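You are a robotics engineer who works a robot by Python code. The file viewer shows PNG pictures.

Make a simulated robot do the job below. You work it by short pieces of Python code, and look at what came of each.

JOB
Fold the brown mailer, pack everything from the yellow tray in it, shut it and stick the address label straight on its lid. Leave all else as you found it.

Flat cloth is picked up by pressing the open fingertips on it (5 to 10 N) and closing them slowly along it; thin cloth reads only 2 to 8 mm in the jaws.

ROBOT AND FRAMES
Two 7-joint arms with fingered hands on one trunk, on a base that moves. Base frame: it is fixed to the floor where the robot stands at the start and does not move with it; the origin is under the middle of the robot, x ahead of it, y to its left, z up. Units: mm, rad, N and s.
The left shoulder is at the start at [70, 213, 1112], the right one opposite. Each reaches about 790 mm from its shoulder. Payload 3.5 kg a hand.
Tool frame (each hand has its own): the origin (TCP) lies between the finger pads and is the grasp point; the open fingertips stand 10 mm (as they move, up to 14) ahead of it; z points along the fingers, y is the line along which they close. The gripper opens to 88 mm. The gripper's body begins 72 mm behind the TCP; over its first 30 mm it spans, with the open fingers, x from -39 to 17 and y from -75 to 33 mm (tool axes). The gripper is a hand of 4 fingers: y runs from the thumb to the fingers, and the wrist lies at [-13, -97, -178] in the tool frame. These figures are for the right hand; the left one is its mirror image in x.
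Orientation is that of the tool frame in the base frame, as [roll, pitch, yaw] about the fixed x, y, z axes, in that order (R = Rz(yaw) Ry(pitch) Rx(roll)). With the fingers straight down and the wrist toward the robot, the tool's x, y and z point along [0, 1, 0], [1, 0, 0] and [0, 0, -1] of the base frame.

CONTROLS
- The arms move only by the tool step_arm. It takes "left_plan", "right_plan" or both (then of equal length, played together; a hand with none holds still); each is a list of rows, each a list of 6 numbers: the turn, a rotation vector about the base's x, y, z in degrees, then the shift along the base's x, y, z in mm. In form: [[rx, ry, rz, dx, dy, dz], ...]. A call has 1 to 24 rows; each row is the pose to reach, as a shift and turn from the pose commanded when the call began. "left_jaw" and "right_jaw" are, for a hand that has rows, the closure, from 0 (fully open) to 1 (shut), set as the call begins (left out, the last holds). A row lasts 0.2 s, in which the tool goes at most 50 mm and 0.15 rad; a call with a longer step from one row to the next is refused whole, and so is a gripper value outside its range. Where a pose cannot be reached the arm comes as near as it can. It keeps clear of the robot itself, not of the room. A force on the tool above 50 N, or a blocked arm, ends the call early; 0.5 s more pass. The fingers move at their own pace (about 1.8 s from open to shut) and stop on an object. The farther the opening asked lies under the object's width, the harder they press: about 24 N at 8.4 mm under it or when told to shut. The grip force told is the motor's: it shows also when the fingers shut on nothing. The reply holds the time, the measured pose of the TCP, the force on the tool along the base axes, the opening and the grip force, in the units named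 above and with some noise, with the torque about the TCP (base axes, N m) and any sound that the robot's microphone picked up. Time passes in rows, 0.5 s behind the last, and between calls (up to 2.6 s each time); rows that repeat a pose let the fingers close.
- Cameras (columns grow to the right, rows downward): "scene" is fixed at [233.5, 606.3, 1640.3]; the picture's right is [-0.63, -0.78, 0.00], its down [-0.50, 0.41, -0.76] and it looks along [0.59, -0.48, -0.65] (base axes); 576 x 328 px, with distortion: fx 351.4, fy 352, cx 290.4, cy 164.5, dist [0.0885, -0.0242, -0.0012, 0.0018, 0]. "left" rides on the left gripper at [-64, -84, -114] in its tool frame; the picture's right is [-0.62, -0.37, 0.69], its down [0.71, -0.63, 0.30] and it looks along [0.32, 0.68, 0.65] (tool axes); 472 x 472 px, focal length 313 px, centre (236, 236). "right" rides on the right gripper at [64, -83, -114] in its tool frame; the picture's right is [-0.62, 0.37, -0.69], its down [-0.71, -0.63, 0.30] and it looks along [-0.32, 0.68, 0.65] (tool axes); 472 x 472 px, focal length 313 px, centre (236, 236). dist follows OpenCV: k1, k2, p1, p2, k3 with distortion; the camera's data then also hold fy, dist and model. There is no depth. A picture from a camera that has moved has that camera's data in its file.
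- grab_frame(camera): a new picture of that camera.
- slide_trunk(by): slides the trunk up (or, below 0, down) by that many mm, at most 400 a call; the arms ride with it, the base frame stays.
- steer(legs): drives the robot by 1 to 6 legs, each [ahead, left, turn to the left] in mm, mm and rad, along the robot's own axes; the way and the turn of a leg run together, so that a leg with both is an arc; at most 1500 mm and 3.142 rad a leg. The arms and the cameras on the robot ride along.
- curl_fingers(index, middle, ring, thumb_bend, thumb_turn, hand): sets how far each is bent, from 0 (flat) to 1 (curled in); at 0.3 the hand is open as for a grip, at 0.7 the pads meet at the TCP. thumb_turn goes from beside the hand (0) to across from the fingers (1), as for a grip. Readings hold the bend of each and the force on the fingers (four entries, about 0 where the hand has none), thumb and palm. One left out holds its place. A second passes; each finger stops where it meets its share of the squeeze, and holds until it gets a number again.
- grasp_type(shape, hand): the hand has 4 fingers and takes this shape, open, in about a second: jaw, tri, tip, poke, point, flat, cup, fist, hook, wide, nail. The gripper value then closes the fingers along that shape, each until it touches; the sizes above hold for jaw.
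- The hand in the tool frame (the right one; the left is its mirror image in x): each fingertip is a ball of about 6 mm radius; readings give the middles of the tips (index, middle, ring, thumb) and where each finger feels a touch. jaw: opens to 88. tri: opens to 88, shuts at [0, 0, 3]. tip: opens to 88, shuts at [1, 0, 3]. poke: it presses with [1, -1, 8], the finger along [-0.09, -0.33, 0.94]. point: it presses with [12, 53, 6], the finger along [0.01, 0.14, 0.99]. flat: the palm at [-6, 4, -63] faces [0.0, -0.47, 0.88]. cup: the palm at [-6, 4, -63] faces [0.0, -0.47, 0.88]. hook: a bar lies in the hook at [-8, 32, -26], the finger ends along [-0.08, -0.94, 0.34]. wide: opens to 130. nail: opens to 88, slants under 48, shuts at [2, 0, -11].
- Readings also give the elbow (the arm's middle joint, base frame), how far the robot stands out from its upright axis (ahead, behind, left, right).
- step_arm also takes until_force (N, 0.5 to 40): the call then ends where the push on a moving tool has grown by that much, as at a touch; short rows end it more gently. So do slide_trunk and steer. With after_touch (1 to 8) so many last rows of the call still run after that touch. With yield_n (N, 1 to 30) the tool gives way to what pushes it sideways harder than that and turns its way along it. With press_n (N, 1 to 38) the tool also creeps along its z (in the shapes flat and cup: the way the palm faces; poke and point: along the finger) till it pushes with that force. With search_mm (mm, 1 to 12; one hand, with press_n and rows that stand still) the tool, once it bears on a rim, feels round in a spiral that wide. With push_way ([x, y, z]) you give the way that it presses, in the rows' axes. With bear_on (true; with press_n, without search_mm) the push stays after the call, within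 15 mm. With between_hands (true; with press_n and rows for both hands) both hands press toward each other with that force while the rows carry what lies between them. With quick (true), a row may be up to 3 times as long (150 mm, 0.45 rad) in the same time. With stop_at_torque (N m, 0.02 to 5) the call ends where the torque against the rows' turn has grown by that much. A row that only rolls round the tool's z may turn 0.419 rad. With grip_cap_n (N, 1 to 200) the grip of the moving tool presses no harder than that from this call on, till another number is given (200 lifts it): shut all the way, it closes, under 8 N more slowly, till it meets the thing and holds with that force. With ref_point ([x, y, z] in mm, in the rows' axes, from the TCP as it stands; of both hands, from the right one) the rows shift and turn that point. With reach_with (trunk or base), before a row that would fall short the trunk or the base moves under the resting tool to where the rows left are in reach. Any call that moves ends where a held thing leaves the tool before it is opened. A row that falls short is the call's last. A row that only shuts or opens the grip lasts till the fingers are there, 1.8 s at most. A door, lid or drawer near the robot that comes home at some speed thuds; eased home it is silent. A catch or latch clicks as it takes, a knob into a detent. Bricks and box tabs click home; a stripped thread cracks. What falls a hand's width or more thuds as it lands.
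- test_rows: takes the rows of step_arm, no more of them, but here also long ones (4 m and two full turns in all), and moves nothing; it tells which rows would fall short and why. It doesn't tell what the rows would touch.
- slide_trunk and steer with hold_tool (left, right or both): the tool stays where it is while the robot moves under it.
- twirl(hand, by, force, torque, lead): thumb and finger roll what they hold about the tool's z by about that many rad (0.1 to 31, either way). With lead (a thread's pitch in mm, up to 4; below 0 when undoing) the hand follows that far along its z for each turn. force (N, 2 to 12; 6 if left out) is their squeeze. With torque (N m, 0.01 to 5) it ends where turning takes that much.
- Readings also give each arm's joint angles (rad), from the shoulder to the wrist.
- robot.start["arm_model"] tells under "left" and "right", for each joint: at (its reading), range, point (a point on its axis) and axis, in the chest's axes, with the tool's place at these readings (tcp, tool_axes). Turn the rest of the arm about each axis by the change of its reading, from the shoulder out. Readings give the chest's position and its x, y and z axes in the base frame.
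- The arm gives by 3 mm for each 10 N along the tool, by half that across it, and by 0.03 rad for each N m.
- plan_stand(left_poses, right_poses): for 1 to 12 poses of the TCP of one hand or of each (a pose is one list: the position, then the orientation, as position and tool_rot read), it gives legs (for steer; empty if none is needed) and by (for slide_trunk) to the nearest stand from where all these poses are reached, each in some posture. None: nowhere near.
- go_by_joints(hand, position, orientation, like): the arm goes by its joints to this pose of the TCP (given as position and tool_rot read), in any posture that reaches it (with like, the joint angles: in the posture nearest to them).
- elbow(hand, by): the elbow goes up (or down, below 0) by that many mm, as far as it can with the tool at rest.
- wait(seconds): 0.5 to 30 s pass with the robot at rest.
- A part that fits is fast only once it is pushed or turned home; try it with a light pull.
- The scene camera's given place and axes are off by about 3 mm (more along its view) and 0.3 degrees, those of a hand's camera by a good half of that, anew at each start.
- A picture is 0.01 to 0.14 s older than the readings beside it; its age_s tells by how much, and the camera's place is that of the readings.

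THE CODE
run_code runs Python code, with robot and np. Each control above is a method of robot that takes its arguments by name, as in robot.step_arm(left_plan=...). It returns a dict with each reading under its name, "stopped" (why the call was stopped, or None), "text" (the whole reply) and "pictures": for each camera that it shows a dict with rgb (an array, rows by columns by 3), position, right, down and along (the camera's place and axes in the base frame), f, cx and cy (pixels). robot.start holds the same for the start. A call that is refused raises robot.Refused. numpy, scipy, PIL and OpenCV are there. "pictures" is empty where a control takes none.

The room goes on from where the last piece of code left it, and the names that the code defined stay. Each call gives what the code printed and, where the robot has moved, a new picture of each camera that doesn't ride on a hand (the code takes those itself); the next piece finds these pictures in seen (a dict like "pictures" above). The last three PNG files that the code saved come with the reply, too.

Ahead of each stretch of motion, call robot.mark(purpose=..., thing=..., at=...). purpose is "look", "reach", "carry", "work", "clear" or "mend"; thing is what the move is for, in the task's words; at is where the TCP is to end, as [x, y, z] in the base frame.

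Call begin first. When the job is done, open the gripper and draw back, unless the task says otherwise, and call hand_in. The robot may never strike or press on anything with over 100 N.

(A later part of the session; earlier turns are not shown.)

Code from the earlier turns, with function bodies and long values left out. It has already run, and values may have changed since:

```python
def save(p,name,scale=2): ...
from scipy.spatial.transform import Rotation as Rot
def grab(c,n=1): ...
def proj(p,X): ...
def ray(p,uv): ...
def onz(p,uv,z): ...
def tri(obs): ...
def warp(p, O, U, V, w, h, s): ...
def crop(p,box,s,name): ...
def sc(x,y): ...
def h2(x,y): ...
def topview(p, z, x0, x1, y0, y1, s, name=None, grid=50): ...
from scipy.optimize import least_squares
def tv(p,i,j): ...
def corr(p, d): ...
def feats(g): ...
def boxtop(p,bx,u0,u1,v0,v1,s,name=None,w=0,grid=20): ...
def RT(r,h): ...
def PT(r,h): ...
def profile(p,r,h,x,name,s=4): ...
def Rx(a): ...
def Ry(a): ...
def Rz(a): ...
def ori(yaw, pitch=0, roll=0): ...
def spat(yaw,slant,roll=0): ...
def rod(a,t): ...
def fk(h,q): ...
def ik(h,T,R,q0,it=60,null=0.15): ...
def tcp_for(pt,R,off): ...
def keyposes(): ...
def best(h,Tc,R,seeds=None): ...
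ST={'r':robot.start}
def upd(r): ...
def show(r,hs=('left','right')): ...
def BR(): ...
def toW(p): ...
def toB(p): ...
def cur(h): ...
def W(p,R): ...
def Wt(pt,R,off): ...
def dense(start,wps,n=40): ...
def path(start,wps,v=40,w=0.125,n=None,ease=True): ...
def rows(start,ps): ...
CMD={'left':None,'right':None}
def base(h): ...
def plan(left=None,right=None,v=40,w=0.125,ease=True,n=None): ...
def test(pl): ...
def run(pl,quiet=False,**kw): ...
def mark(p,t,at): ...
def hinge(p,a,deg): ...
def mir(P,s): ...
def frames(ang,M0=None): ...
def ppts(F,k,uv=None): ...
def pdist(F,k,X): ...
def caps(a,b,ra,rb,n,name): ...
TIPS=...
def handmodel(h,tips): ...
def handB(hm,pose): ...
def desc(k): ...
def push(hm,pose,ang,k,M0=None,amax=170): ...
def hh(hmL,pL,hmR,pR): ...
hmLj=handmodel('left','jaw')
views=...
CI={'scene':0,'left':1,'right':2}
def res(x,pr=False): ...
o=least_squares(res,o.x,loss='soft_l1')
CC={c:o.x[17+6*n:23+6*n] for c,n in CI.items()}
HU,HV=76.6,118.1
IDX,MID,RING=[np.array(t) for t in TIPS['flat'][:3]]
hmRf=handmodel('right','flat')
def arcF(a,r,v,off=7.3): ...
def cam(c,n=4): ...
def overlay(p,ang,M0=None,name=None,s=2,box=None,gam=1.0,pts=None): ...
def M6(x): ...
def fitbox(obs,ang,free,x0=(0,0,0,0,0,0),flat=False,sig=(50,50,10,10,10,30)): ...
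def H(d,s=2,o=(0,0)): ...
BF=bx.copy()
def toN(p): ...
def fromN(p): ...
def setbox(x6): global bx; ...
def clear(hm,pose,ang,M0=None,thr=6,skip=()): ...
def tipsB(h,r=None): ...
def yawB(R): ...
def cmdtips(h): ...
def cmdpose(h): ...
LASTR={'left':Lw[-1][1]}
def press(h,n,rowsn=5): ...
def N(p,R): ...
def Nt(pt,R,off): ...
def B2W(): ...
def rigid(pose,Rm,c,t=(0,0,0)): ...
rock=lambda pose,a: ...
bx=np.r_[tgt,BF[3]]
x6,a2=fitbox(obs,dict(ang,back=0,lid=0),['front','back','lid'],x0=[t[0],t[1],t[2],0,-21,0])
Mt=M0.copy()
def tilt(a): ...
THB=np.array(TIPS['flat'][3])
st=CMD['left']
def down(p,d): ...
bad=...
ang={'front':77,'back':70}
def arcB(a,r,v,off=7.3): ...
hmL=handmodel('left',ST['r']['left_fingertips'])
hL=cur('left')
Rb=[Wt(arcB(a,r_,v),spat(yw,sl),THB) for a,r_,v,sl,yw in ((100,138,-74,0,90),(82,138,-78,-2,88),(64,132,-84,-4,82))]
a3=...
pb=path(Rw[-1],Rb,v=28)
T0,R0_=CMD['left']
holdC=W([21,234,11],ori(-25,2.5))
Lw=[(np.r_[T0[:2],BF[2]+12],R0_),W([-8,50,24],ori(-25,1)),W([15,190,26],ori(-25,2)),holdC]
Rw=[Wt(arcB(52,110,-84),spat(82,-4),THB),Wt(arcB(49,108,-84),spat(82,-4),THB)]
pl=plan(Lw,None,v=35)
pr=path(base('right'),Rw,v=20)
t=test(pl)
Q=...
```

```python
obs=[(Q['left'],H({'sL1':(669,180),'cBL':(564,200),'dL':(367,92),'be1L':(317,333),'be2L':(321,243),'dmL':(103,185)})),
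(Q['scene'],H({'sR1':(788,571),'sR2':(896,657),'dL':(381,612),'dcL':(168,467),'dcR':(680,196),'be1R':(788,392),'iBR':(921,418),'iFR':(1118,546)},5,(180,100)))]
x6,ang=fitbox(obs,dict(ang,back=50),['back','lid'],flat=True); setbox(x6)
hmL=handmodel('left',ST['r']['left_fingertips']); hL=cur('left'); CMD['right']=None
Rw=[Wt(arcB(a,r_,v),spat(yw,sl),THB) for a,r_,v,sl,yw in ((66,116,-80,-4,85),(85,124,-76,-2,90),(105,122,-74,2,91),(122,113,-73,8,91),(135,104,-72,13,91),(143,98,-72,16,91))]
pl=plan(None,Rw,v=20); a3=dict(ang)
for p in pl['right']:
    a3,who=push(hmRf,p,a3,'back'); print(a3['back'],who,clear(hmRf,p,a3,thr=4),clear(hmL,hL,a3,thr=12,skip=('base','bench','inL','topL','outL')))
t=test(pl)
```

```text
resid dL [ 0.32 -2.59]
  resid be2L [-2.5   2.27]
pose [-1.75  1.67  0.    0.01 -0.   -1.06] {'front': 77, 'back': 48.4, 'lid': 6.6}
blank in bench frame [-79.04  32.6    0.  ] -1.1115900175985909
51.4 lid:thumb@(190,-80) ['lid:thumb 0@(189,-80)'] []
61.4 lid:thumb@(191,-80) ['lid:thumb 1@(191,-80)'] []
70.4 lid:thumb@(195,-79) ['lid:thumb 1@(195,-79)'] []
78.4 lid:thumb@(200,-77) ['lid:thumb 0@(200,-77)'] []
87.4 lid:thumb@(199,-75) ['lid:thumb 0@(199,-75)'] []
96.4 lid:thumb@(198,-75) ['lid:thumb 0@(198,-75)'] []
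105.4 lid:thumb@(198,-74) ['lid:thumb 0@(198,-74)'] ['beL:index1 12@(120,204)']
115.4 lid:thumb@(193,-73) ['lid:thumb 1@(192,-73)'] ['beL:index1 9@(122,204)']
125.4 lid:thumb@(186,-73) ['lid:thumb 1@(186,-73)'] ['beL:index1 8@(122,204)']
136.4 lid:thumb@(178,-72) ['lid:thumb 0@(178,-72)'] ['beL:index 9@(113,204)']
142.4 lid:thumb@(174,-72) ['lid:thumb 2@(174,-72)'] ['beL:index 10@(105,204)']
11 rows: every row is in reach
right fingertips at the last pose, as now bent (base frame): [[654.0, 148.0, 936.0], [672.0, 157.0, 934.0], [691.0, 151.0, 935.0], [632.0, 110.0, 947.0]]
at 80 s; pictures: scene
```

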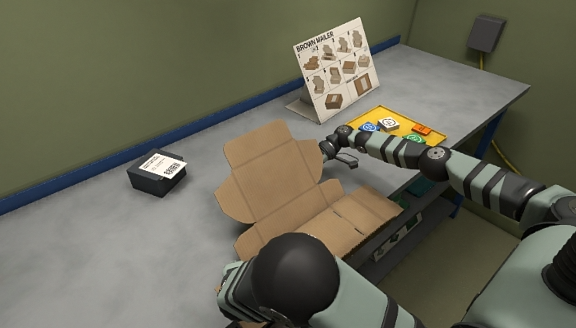

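```python
pl['right']+=[pl['right'][-1]]*2
mark('work','crease the brown mailer back wall',Rw[-1][0])
r=run(pl); print(r.get('right_mean force'),r.get('right_touch'),tipsB('right'))
Q={c:cam(c,2) for c in CC}
hm=handmodel('right',r['right_fingertips']); a3,who=push(hm,cur('right'),dict(ang,back=120),'back'); print(a3,who)
overlay(Q['left'],a3,name='a.png');overlay(Q['right'],a3,name='b.png');overlay(Q['scene'],a3,name='c.png',s=5,box=(180,100,420,328));
```

```text
t 82.7 stopped None
  left pos [641.1 410.5 890. ] box [ 20.6  226.42   5.96] F [-0.6, -0.8, 28.4] T [0.23, 0.41, 0.0] w 81.9 ff [2.6, 7.7, 0.0, 0.1, 17.6, 0.1] q [ 2.49  0.41 -0.16  2.03 -0.3   0.08 -0.84]
  right pos [665.4  73.3 901. ] box [  32.63 -111.44   16.96] F [0.6, 0.1, 6.7] T [0.25, 0.33, -0.05] w 0.2 ff [0.1, 0.1, 0.1, 0.0, 6.5, 0.0] q [ 2.    0.6   0.76  1.6   0.08 -0.67 -1.7 ]
  TEXT: right joints allow a turn about the tool's z of: [3.491, -2.443]
  err right [-4.77 -1.04  1.82] [ 0.49  0.6  -0.24]
[1.19, 0.47, 7.14] [None, None, None, [40.5, 49.8, -35.3]] [[ 21.92 -36.78  54.78]
 [ 41.18 -27.81  52.73]
 [ 59.3  -35.68  54.02]
 [ -1.77 -73.19  68.1 ]]
{'front': 77, 'back': 141, 'lid': 6.6} lid:thumb@(181,-73)
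at 83 s; pictures: scene, a.png, b.png, c.png
```

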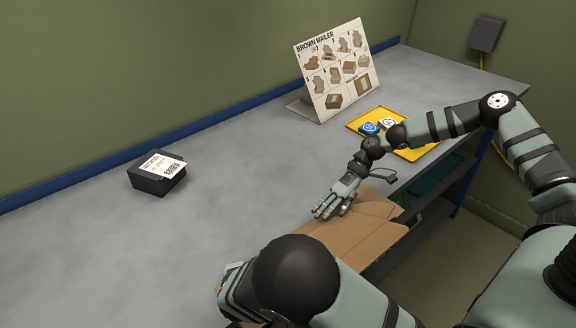

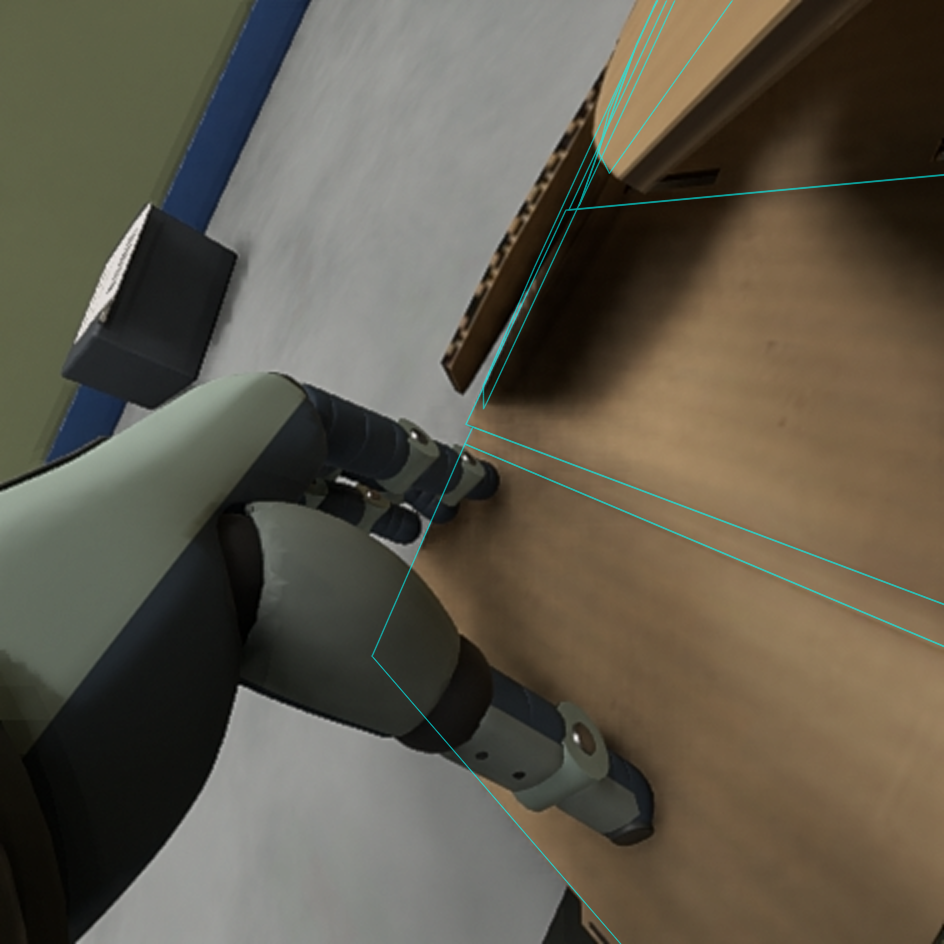

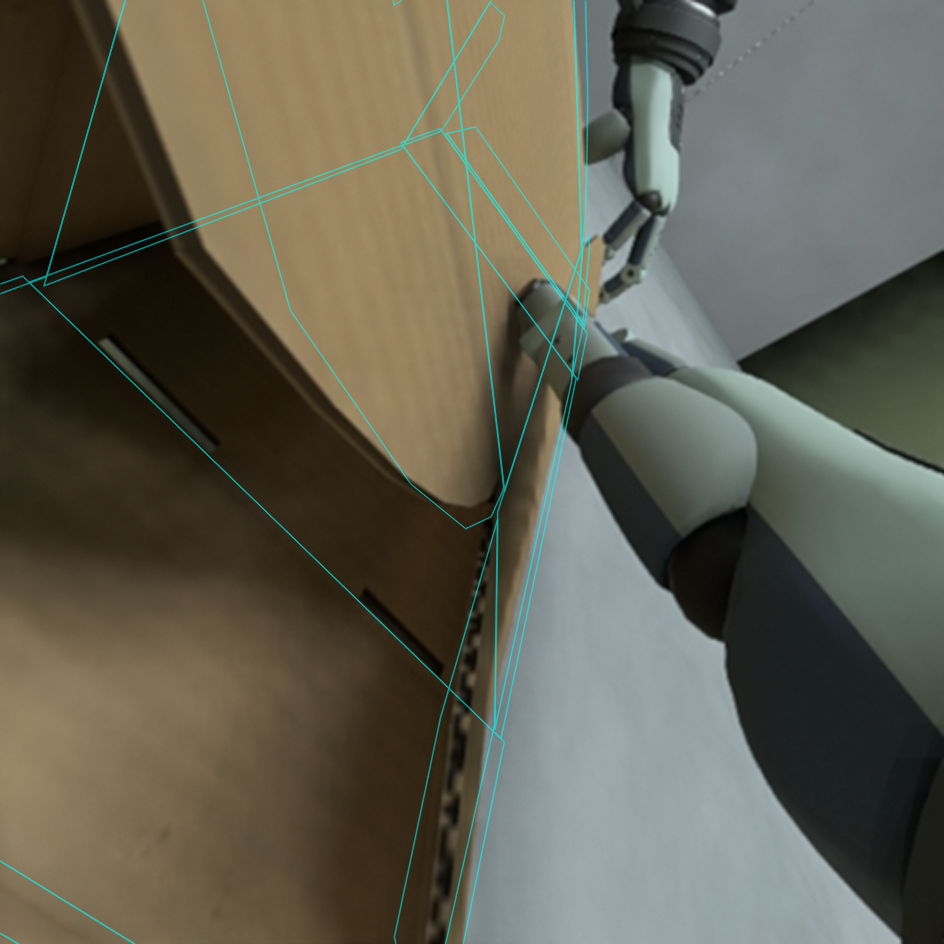

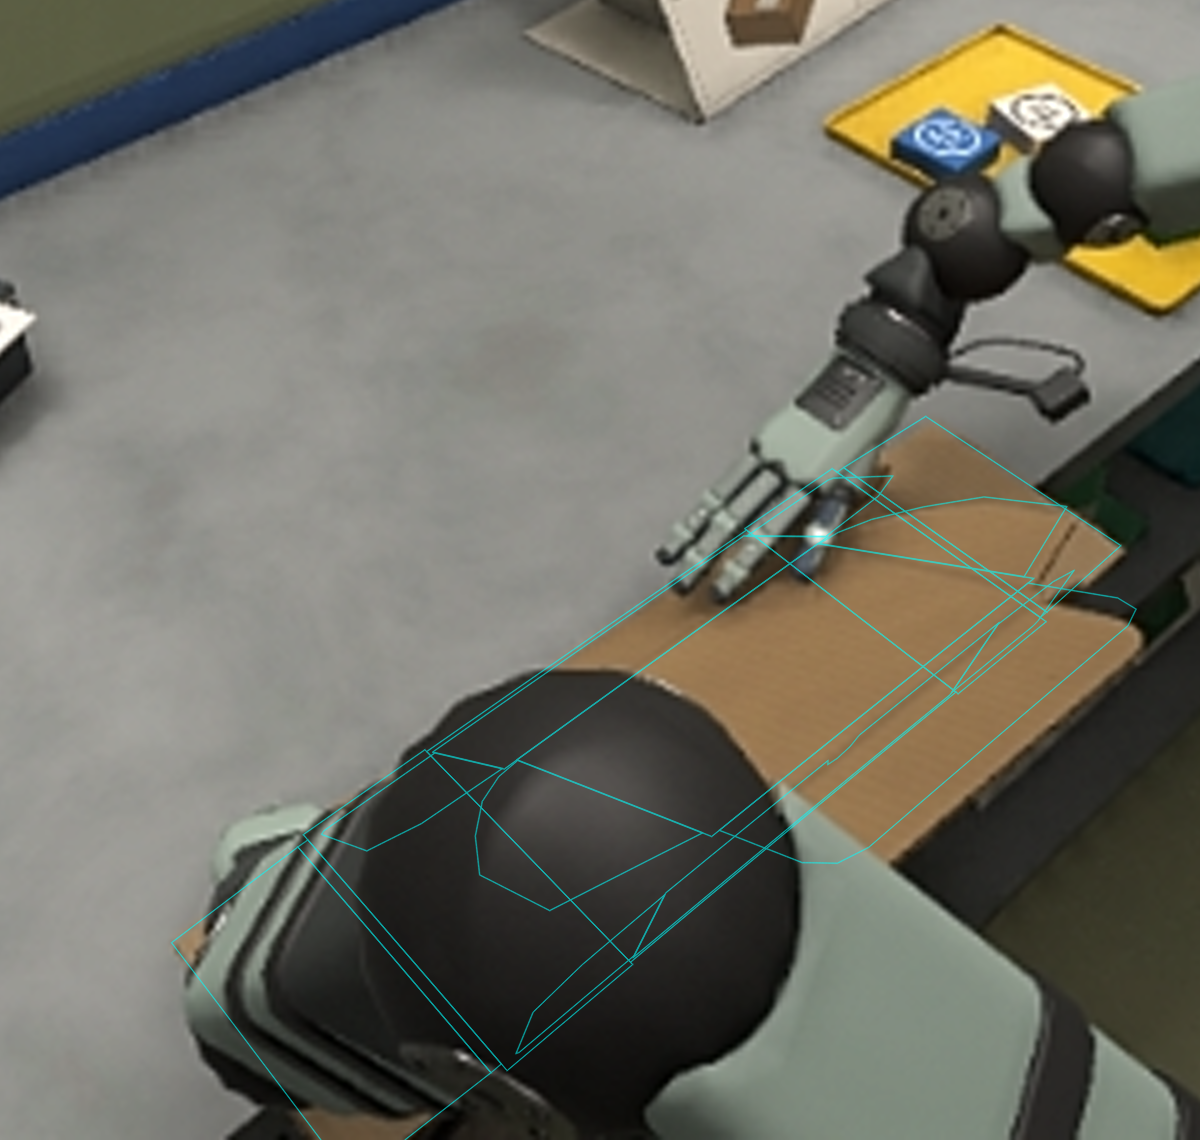

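```python
Rw=[Wt(arcB(a,r_,v),spat(yw,sl),THB) for a,r_,v,sl,yw in ((122,113,-73,8,91),(100,116,-76,2,90),(80,110,-84,0,88),(62,95,-110,2,86))]
pl=plan(None,Rw,v=28); t=test(pl)
if 'every row' in t['text']:
    mark('clear','brown mailer back wall',Rw[-1][0])
    r=run(pl); ang.update(back=75,lid=8)
    Q={c:cam(c,2) for c in CC}
    overlay(Q['left'],ang,name='a.png');overlay(Q['right'],ang,name='b.png');overlay(Q['scene'],ang,name='c.png',s=5,box=(180,100,420,328));
```

```text
7 rows: every row is in reach
right fingertips at the last pose, as now bent (base frame): [[783.0, 114.0, 961.0], [803.0, 122.0, 960.0], [820.0, 114.0, 960.0], [758.0, 76.0, 962.0]]
t 85.6 stopped None
  left pos [641.1 410.5 890. ] box [ 20.6  226.42   5.96] F [-0.7, -0.2, 28.3] T [0.24, 0.45, 0.03] w 81.6 ff [2.4, 8.0, 0.0, 0.0, 17.7, 0.0] q [ 2.5   0.41 -0.16  2.03 -0.3   0.08 -0.84]
  right pos [790.8  47.9 909. ] box [ 157.03 -141.38   24.96] F [-0.2, -0.8, -0.2] T [-0.02, 0.0, 0.0] w 0.2 ff [0.0, 0.1, 0.1, 0.0, 0.1, 0.1] q [ 1.61  0.46  1.    0.78 -0.15 -1.13 -1.6 ]
  TEXT: right joints allow a turn about the tool's z of: [2.793, -0.175]
  err right [-2.71 -2.93  2.17] [ 0.16 -0.12  0.34]
at 86 s; pictures: scene, a.png, b.png, c.png
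```

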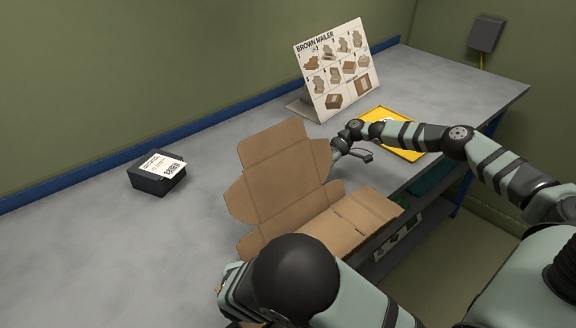

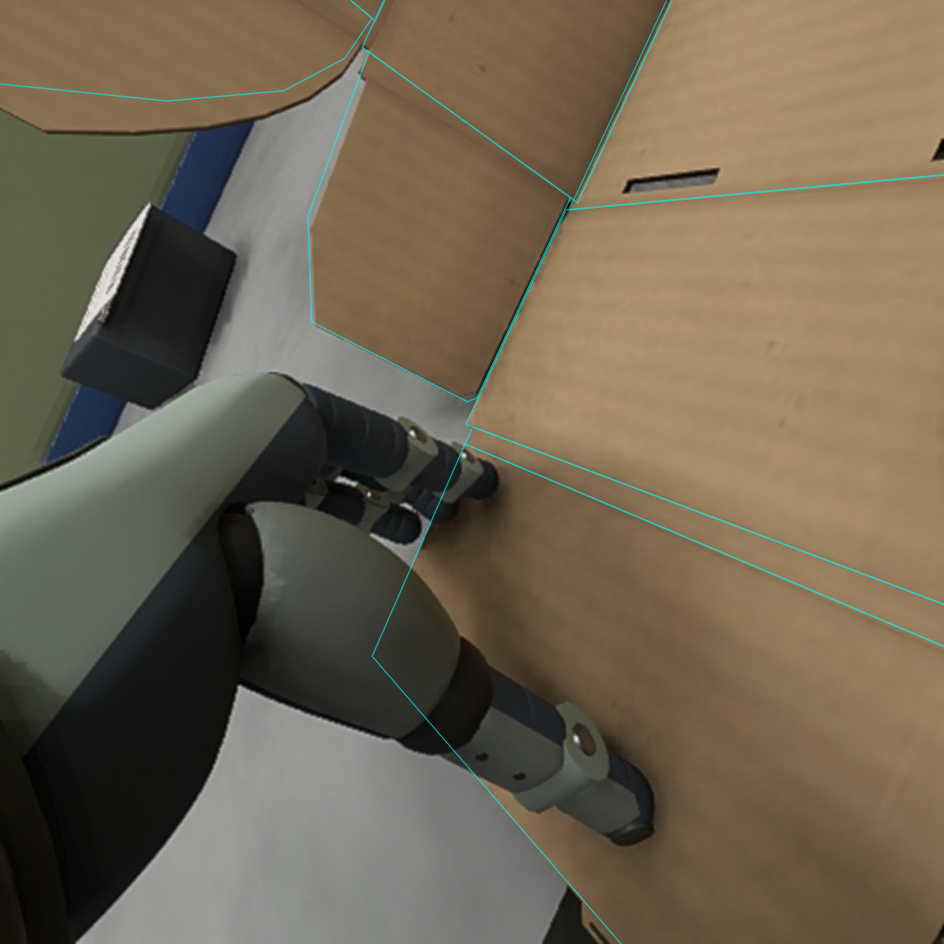

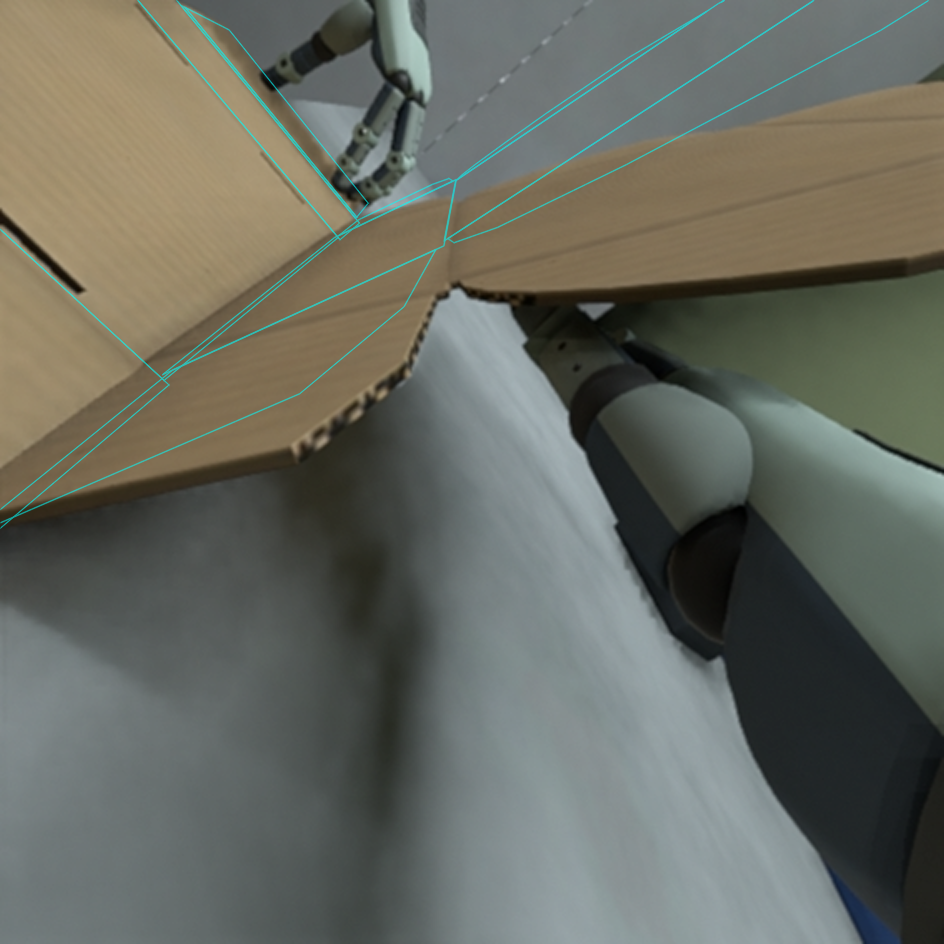

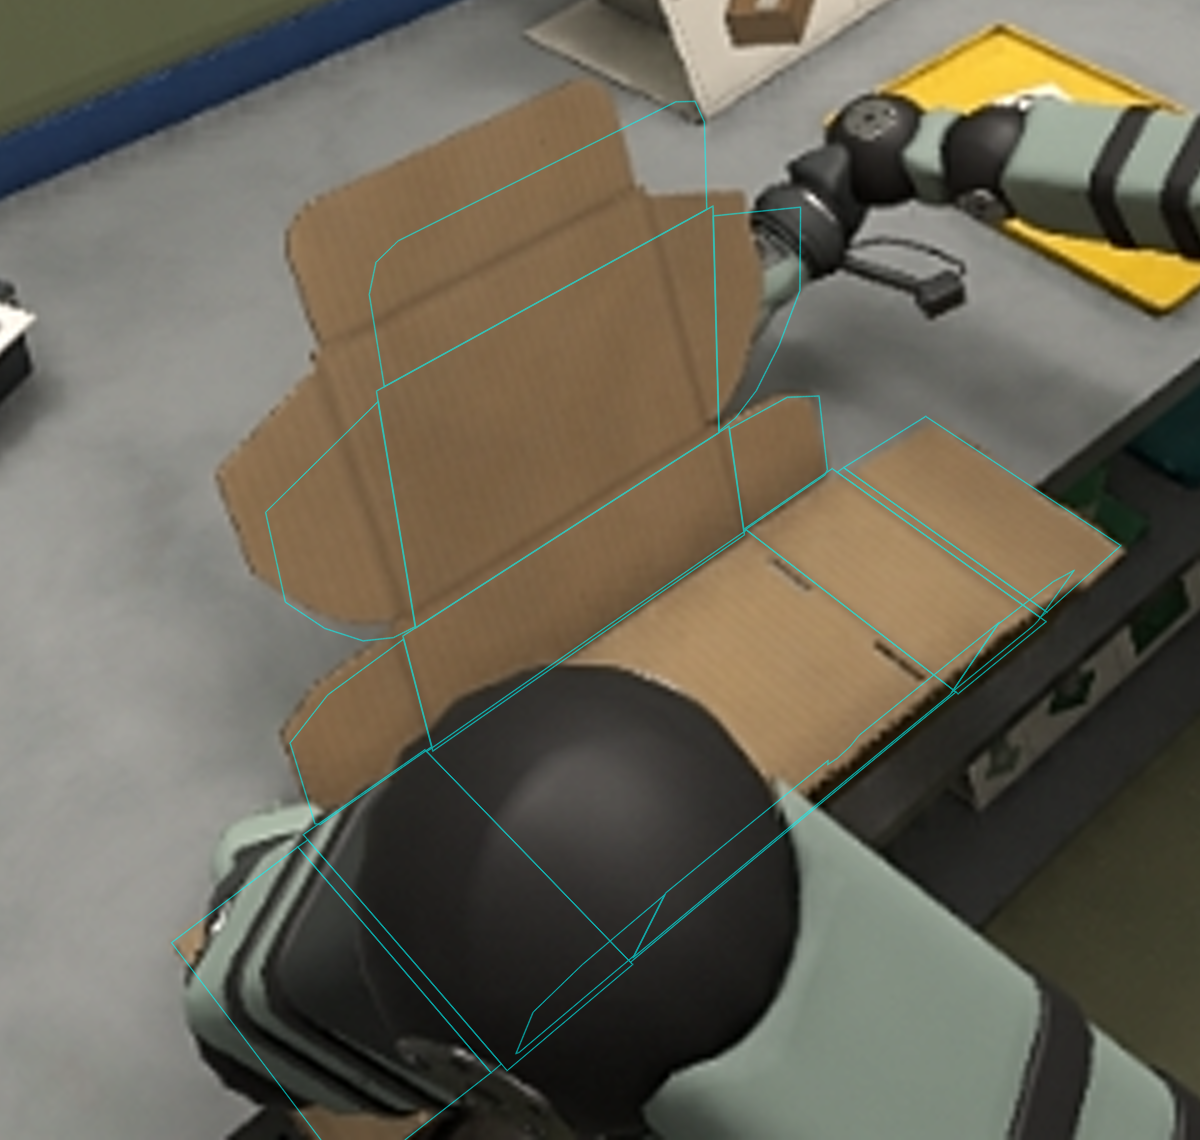

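```python
obs=[(Q['left'],H({'sL1':(671,181),'cBL':(568,200),'dL':(362,49),'be1L':(314,324),'be2L':(311,228),'dmL':(47,129)})),
(Q['scene'],H({'sR1':(790,573),'sR2':(899,660),'dL':(400,619),'dR':(710,421),'dcL':(216,473),'dcR':(744,192),'be1R':(809,395),'iBR':(926,420),'iFR':(1124,550),'lcL':(318,352),'lcR':(640,186),'be1L':(280,738)},5,(180,100))),
(Q['right'],H({'be1R':(291,448),'be2R':(405,362),'dR':(452,283)}))]
x6,ang=fitbox(obs,dict(ang,back=68,lid=0),['back','lid'],flat=True); setbox(x6)
overlay(Q['right'],ang,name='b.png');overlay(Q['scene'],ang,name='c.png',s=5,box=(180,100,420,328));
```

```text
resid dL [ 2.15 -1.76]
  resid iBR [2.19 0.9 ]
  resid be1R [ 1.92 -5.17]
  resid dR [1.32 2.09]
pose [-3.65  1.49 -0.01  0.05  0.02 -1.17] {'front': 77, 'back': 62.8, 'lid': 4.6}
blank in bench frame [-82.66  34.16   0.  ] -2.2860207860563886
at 86 s; pictures: b.png, c.png
```

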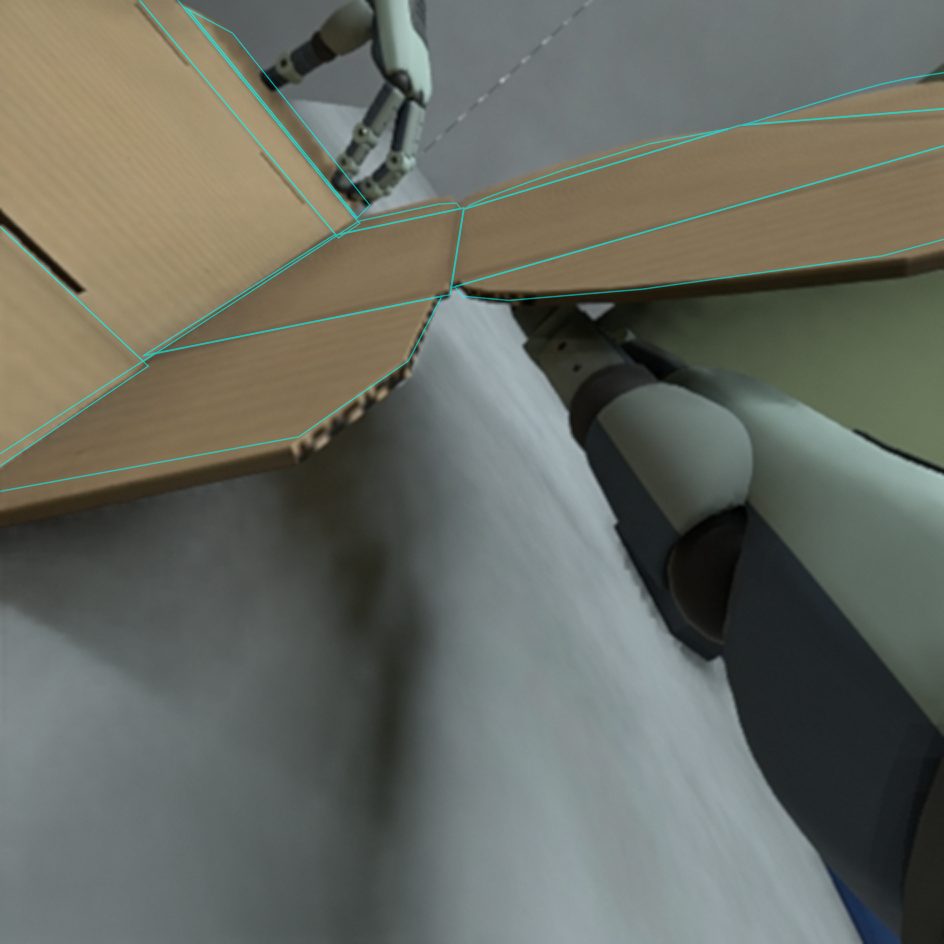

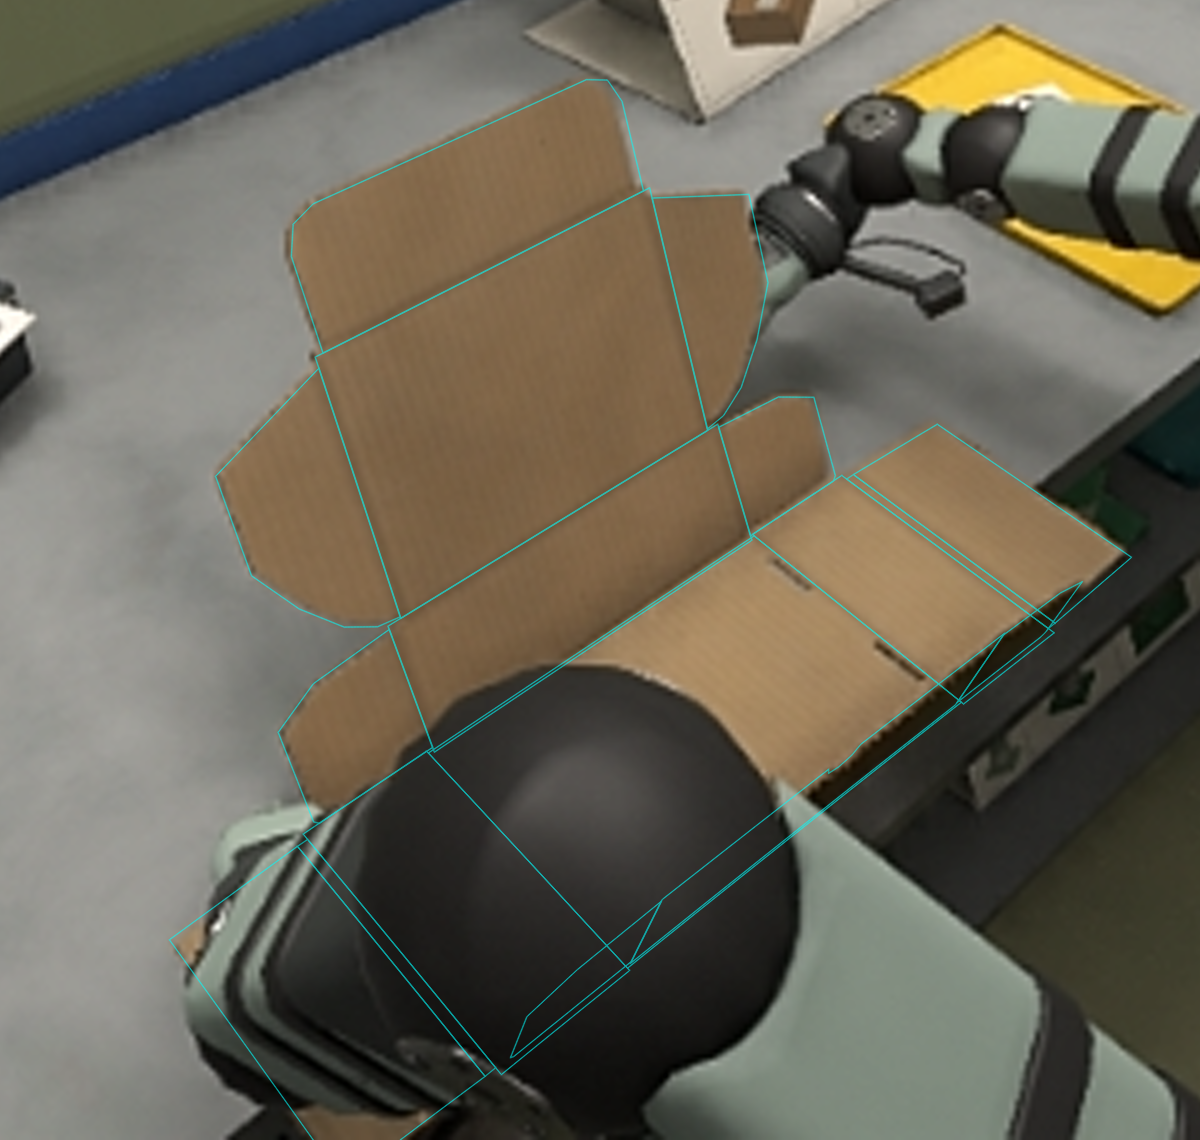

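```python
views[5][2].pop('dcR',None)
def res(x,pr=False):
    cx,cy,cz,th=x[:4]; F=feats(x[4:17]); r=[(cz-882.7)/1.0]
    for c,p,ob in views:
        q=corr(p,x[17+6*CI[c]:23+6*CI[c]])
        for k,uv in ob.items():
            u,v=F[k]; X=[cx+u*np.cos(th)-v*np.sin(th),cy+u*np.sin(th)+v*np.cos(th),cz]
            e=proj(q,X)[0]-uv; r+=list(e/(0.7 if c=='scene' else 1.1))
    for c,n in CI.items(): r+=list(x[17+6*n:23+6*n]/np.array([.25,.25,.25,2,2,4])/(1 if c=='scene' else 0.55))
    return np.array(r)
o2=least_squares(res,o.x,loss='soft_l1'); print(o2.x[:4],np.degrees(o2.x[3]));print(o2.x[4:17]);print(o2.x[17:].reshape(3,6)); print(np.sqrt(np.mean(o2.fun**2)))
def contact(hm,R,ref,ang,k,uv,side=-1,parts=None,M0=None):
    # hand pose (world) with point ref over panel point uv, pushed along the normal till the hand just touches panel k
    F=frames(ang,M0); n=F[k][:3,2]*side; p=ppts(F,k,uv)[0]
    for d in np.arange(60,-1,-0.5):
        pose=Wt(p+n*d,R,ref); dd=pdist(F,k,handB(hm,pose))[0]-hm[1]
        if parts: dd=dd[[i for i,x in enumerate(hm[2]) if x in parts]]
        if dd.min()<=0: break
    return pose
```

```text
[709.98 154.56 882.7    0.06] 3.2247394473629787
[  40.31  111.68   78.5   115.57  153.51  107.71  270.05  172.71   70.68  272.12 -141.21 -152.48  114.62]
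[[ 0.1   0.33 -0.17  1.31 -0.2   2.46]
 [ 0.04 -0.11  0.04 -1.92 -0.72  1.45]
 [-0.01 -0.12 -0.   -3.31 -0.39  0.11]]
0.550005503474937
at 86 s; pictures: none, as the robot has not moved
```

```python
o2=least_squares(lambda x:np.r_[res(x),(x[29]+1)/0.3],o2.x,loss='soft_l1'); print(o2.x[:4]); print(o2.x[17:].reshape(3,6))
CC={c:o2.x[17+6*n:23+6*n] for c,n in CI.items()}
BF[2]=bx[2]=883.0
Q={c:cam(c,2) for c in CC}
obs=[(Q['left'],H({'sL1':(671,181),'cBL':(568,200),'dL':(362,49),'be1L':(314,324),'be2L':(311,228),'dmL':(47,129)})),
(Q['scene'],H({'sR1':(790,573),'sR2':(899,660),'dL':(400,619),'dR':(710,421),'dcL':(216,473),'dcR':(744,192),'be1R':(809,395),'iBR':(926,420),'iFR':(1124,550),'lcL':(318,352),'lcR':(640,186),'be1L':(280,738)},5,(180,100))),
(Q['right'],H({'be1R':(291,448),'be2R':(405,362),'dR':(452,283)}))]
x6,ang=fitbox(obs,ang,['back','lid'],flat=True); setbox(x6)
def earpath(h,k,es,Rs,rr=36):
    hm=hmRf if h=='right' else hmLf; s=1 if h=='left' else -1; ref=MID*[-s,1,1]; out=[]
    for (e,l),R_ in zip(es,Rs):
        a=dict(ang); a[k]=e; uu=(HU+rr)*(1 if k[0]=='b' else -1)
        out.append(contact(hm,R_,ref,a,k,(uu,s*(115+l))))
    return out
hmLf=handmodel('left',np.array(TIPS['flat'])*[-1,1,1])
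es=[(0,50),(30,46),(60,44),(90,52),(112,60),(135,62),(155,60)]
EW=earpath('right','beR',es,[spat(88,8)]*4+[spat(86,8),spat(84,8),spat(80,8)])
pre=(EW[0][0]+BR()@np.array([10,-2,-2]),EW[0][1])
holdD=W([24,42,11],ori(-72,1.5))
CMD['left']=cmdpose('left'); T0,R0_=CMD['left']; CMD['right']=None
Lw=[(np.r_[T0[:2],BF[2]+14],R0_),W([20,190,26],ori(-35,2)),W([23,70,24],ori(-66,1.5)),holdD]
Rw=[Wt([152,-150,62],spat(87,6),MID),pre]
pl=plan(Lw,Rw,v=35); t=test(pl)
for pL,p in zip(pl['left'],pl['right']): print(clear(hmLj,pL,ang,thr=10,skip=('bench',)),clear(hmRf,p,ang,thr=10))
a3=dict(ang); pe=path(pre,EW,v=14)
for p in pe:
    a3,who=push(hmRf,p,a3,'beR'); print(toB(p[0]+p[1]@MID).round(),a3.get('beR'),who,clear(hmRf,p,a3,thr=6,skip=('beR',)),hh(hmLj,holdD,hmRf,p))
test({'right':pl['right']+pe});
```

```text
[709.92 154.4  882.65   0.06]
[[ 0.1   0.34 -0.16  1.31 -0.21  2.56]
 [ 0.04 -0.11  0.04 -1.77 -0.81  1.42]
 [-0.06 -0.13 -0.   -3.2  -0.51  0.  ]]
  resid dL [ 1.55 -2.61]
  resid be1R [ 1.08 -2.59]
pose [ 1.11 -1.35 -0.01 -0.    0.01  0.42] {'front': 77, 'back': 63.9, 'lid': 2.5}
blank in bench frame [-81.6   32.77   0.  ] -1.8647927441457888
9 rows: every row is in reach
left fingertips at the last pose, as now bent (base frame): [[658.0, 187.0, 890.0], [673.0, 188.0, 892.0], [686.0, 191.0, 895.0], [635.0, 274.0, 891.0]]
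right fingertips at the last pose, as now bent (base frame): [[740.0, 13.0, 898.0], [759.0, 22.0, 897.0], [777.0, 14.0, 897.0], [715.0, -25.0, 903.0]]
['topL:index 7@(59,206)', 'inL:thumb 2@(-30,250)'] ['dustR:thumb 3@(173,-121)']
[] ['dustR:thumb 1@(171,-138)']
['beL:ring 8@(102,177)'] ['dustR:thumb 6@(168,-155)']
['beL:ring 8@(101,146)'] []
['back:ring 10@(100,115)', 'beL:ring 10@(100,115)'] []
[] []
[] ['beR:index 8@(138,-188)']
[] ['beR:index 9@(120,-192)']
['base:thumb 3@(9,90)'] ['beR:index 10@(112,-193)']
[ 121. -165.   18.] None None [] middle1-index 162
[ 109. -165.   22.] 9 beR:index@(107,-186) [] middle1-middle 156
[  97. -165.   28.] 20 beR:index@(104,-173) [] middle1-middle 152
[  86. -164.   34.] 32 beR:index@(105,-177) [] middle1-middle 148
[  75. -159.   40.] 43 beR:index@(105,-178) [] middle1-middle 140
[  66. -150.   44.] 55 beR:index@(105,-178) [] middle1-middle 130
[  58. -140.   48.] 67 beR:index@(105,-180) [] middle1-middle 120
[  50. -130.   52.] 81 beR:middle@(113,-164) [] middle1-middle 109
[  44. -119.   54.] 94 beR:middle@(112,-168) [] middle1-middle 98
[  40. -107.   56.] 105 beR:middle@(112,-173) [] middle1-middle 87
[ 41. -95.  56.] 117 beR:middle@(113,-176) [] middle1-middle 75
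[ 45. -82.  54.] 131 beR:ring@(120,-160) [] middle1-middle 62
[ 52. -71.  51.] 148 beR:ring@(120,-161) [] middle1-middle 50
[ 57. -67.  48.] 156 beR:ring@(120,-160) [] middle1-middle 47
23 rows: every row is in reach
right fingertips at the last pose, as now bent (base frame): [[666.0, 114.0, 930.0], [686.0, 120.0, 929.0], [702.0, 109.0, 929.0], [636.0, 80.0, 935.0]]
at 86 s; pictures: scene
```

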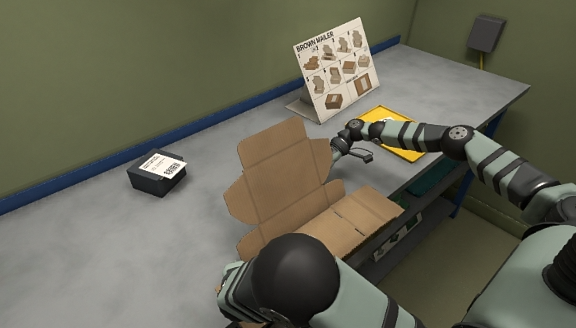

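```python
mark('reach','brown mailer base and right back ear',holdD[0])
r=run(pl,left_jaw=0.05); LASTR['left']=holdD[1]
mark('work','hold the brown mailer base down',toW([24,42,7]))
press('left',26)
o2=least_squares(lambda x:np.r_[res(x),np.repeat((x[32]+1)/0.5,6)],o2.x,loss='soft_l1'); print(o2.x[:4]); print(o2.x[17:].reshape(3,6)); CC={c:o2.x[17+6*n:23+6*n] for c,n in CI.items()}
Q={c:cam(c,2) for c in CC}
overlay(Q['left'],ang,name='a.png');overlay(Q['right'],ang,name='b.png');
```

```text
t 88.6 stopped None
  left pos [650.8 225.4 894.4] box [25.59 41.31 11.4 ] F [-0.5, 0.1, -0.5] T [-0.02, 0.01, 0.02] w 81.9 ff [0.0, 0.1, 0.0, 0.0, 0.1, 0.0] q [ 2.31  0.14  0.14  1.77 -0.48 -0.33 -1.11]
  right pos [749.6 -58.7 851.2] box [ 117.78 -245.    -31.8 ] F [-0.5, 0.5, 0.3] T [-0.02, 0.0, 0.02] w 0.2 ff [0.0, 0.1, 0.0, 0.0, 0.1, 0.0] q [ 1.66  0.67  0.77  0.97 -0.23 -1.12 -1.71]
  TEXT: left joints allow a turn about the tool's z of: [2.793, -1.571] | right joints allow a turn about the tool's z of: [3.316, -0.524]
  err left [ 1.59 -0.69  0.4 ] [0.06 0.27 0.21]
  err right [ 1.69 -0.74 -2.2 ] [ 0.15  0.17 -0.34]
t 90.1 stopped None
  left pos [650.8 224.5 889.8] box [25.57 40.41  6.8 ] F [-2.3, 1.6, 26.5] T [0.17, 0.01, 0.09] w 83.7 ff [0.0, 12.4, 0.0, 0.1, 14.1, 0.0] q [ 2.29  0.14  0.14  1.75 -0.49 -0.31 -1.13]
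  TEXT: left joints allow a turn about the tool's z of: [2.793, -1.571]
[0.32, 0.33, 0.32, 0.31, 0.97] [[35.1, -5.4, 5.9], [47.9, -1.8, 5.8], [62.3, 2.0, 9.0], [8.7, 88.4, 4.1]]
[710.52 154.14 882.87   0.06]
[[ 0.13  0.33 -0.16  1.19 -0.32  2.38]
 [ 0.07 -0.08  0.04 -2.22 -1.17  1.49]
 [-0.03 -0.31  0.01 -1.02 -0.37  0.29]]
at 90 s; pictures: scene, a.png, b.png
```

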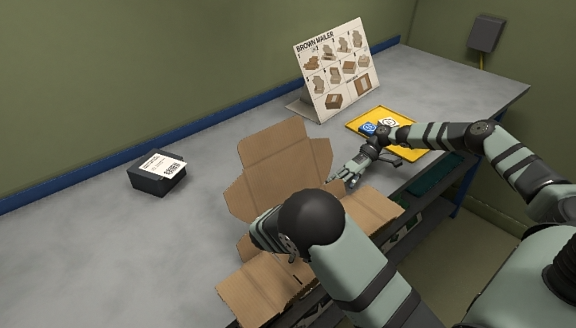

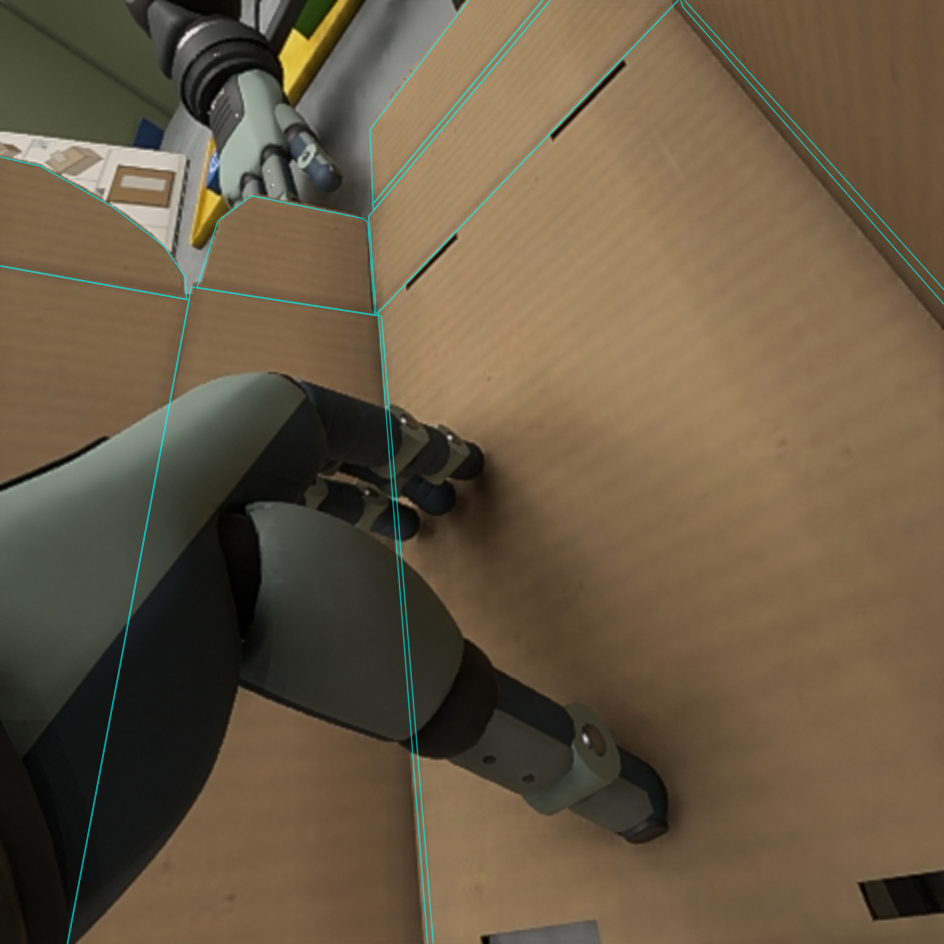

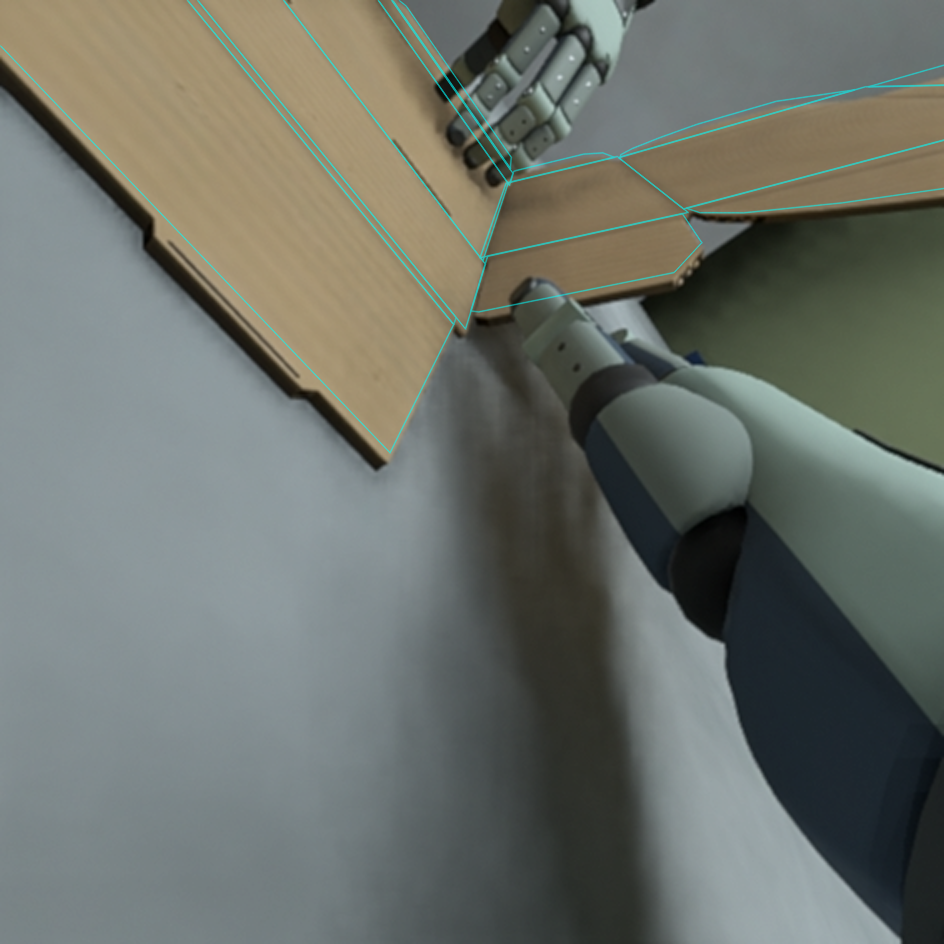

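```python
CARDL=Q['left']
CMD['right']=None
pl=plan(None,EW,v=14); pl['right']+=[pl['right'][-1]]*2
mark('work','fold the right back ear in',EW[-1][0])
r=run(pl); print(r.get('right_mean force'),r.get('right_touch'),tipsB('right'))
Q={c:cam(c,2) for c in CC}
a3=dict(ang,beR=150)
overlay(Q['left'],a3,name='a.png');overlay(Q['right'],a3,name='b.png');
```

```text
t 94.3 stopped None
  left pos [650.2 226.6 890.5] box [25.02 42.52  7.5 ] F [-4.9, 4.1, 25.1] T [0.19, 0.03, -0.01] w 81.2 ff [0.1, 11.5, 0.1, 0.0, 14.1, 0.0] q [ 2.29  0.14  0.14  1.75 -0.48 -0.33 -1.12]
  right pos [666.   44.5 884.4] box [  36.59 -139.89    1.4 ] F [0.0, -0.2, 0.9] T [0.04, -0.05, 0.0] w 0.2 ff [0.0, 0.0, 0.7, 0.1, 0.0, 0.0] q [ 1.98  0.77  0.68  1.73 -0.08 -0.51 -1.66]
  TEXT: right joints allow a turn about the tool's z of: [4.887, -2.443]
  err right [ 2.01  2.17 -0.82] [-0.32 -0.01  0.16]
[-0.25, -0.45, 0.42] [None, None, [-31.1, 87.4, -19.5], None] [[  38.48  -69.67   48.14]
 [  58.72  -64.12   46.36]
 [  74.81  -74.32   48.97]
 [   7.84 -102.28   54.61]]
at 94 s; pictures: scene, a.png, b.png
```

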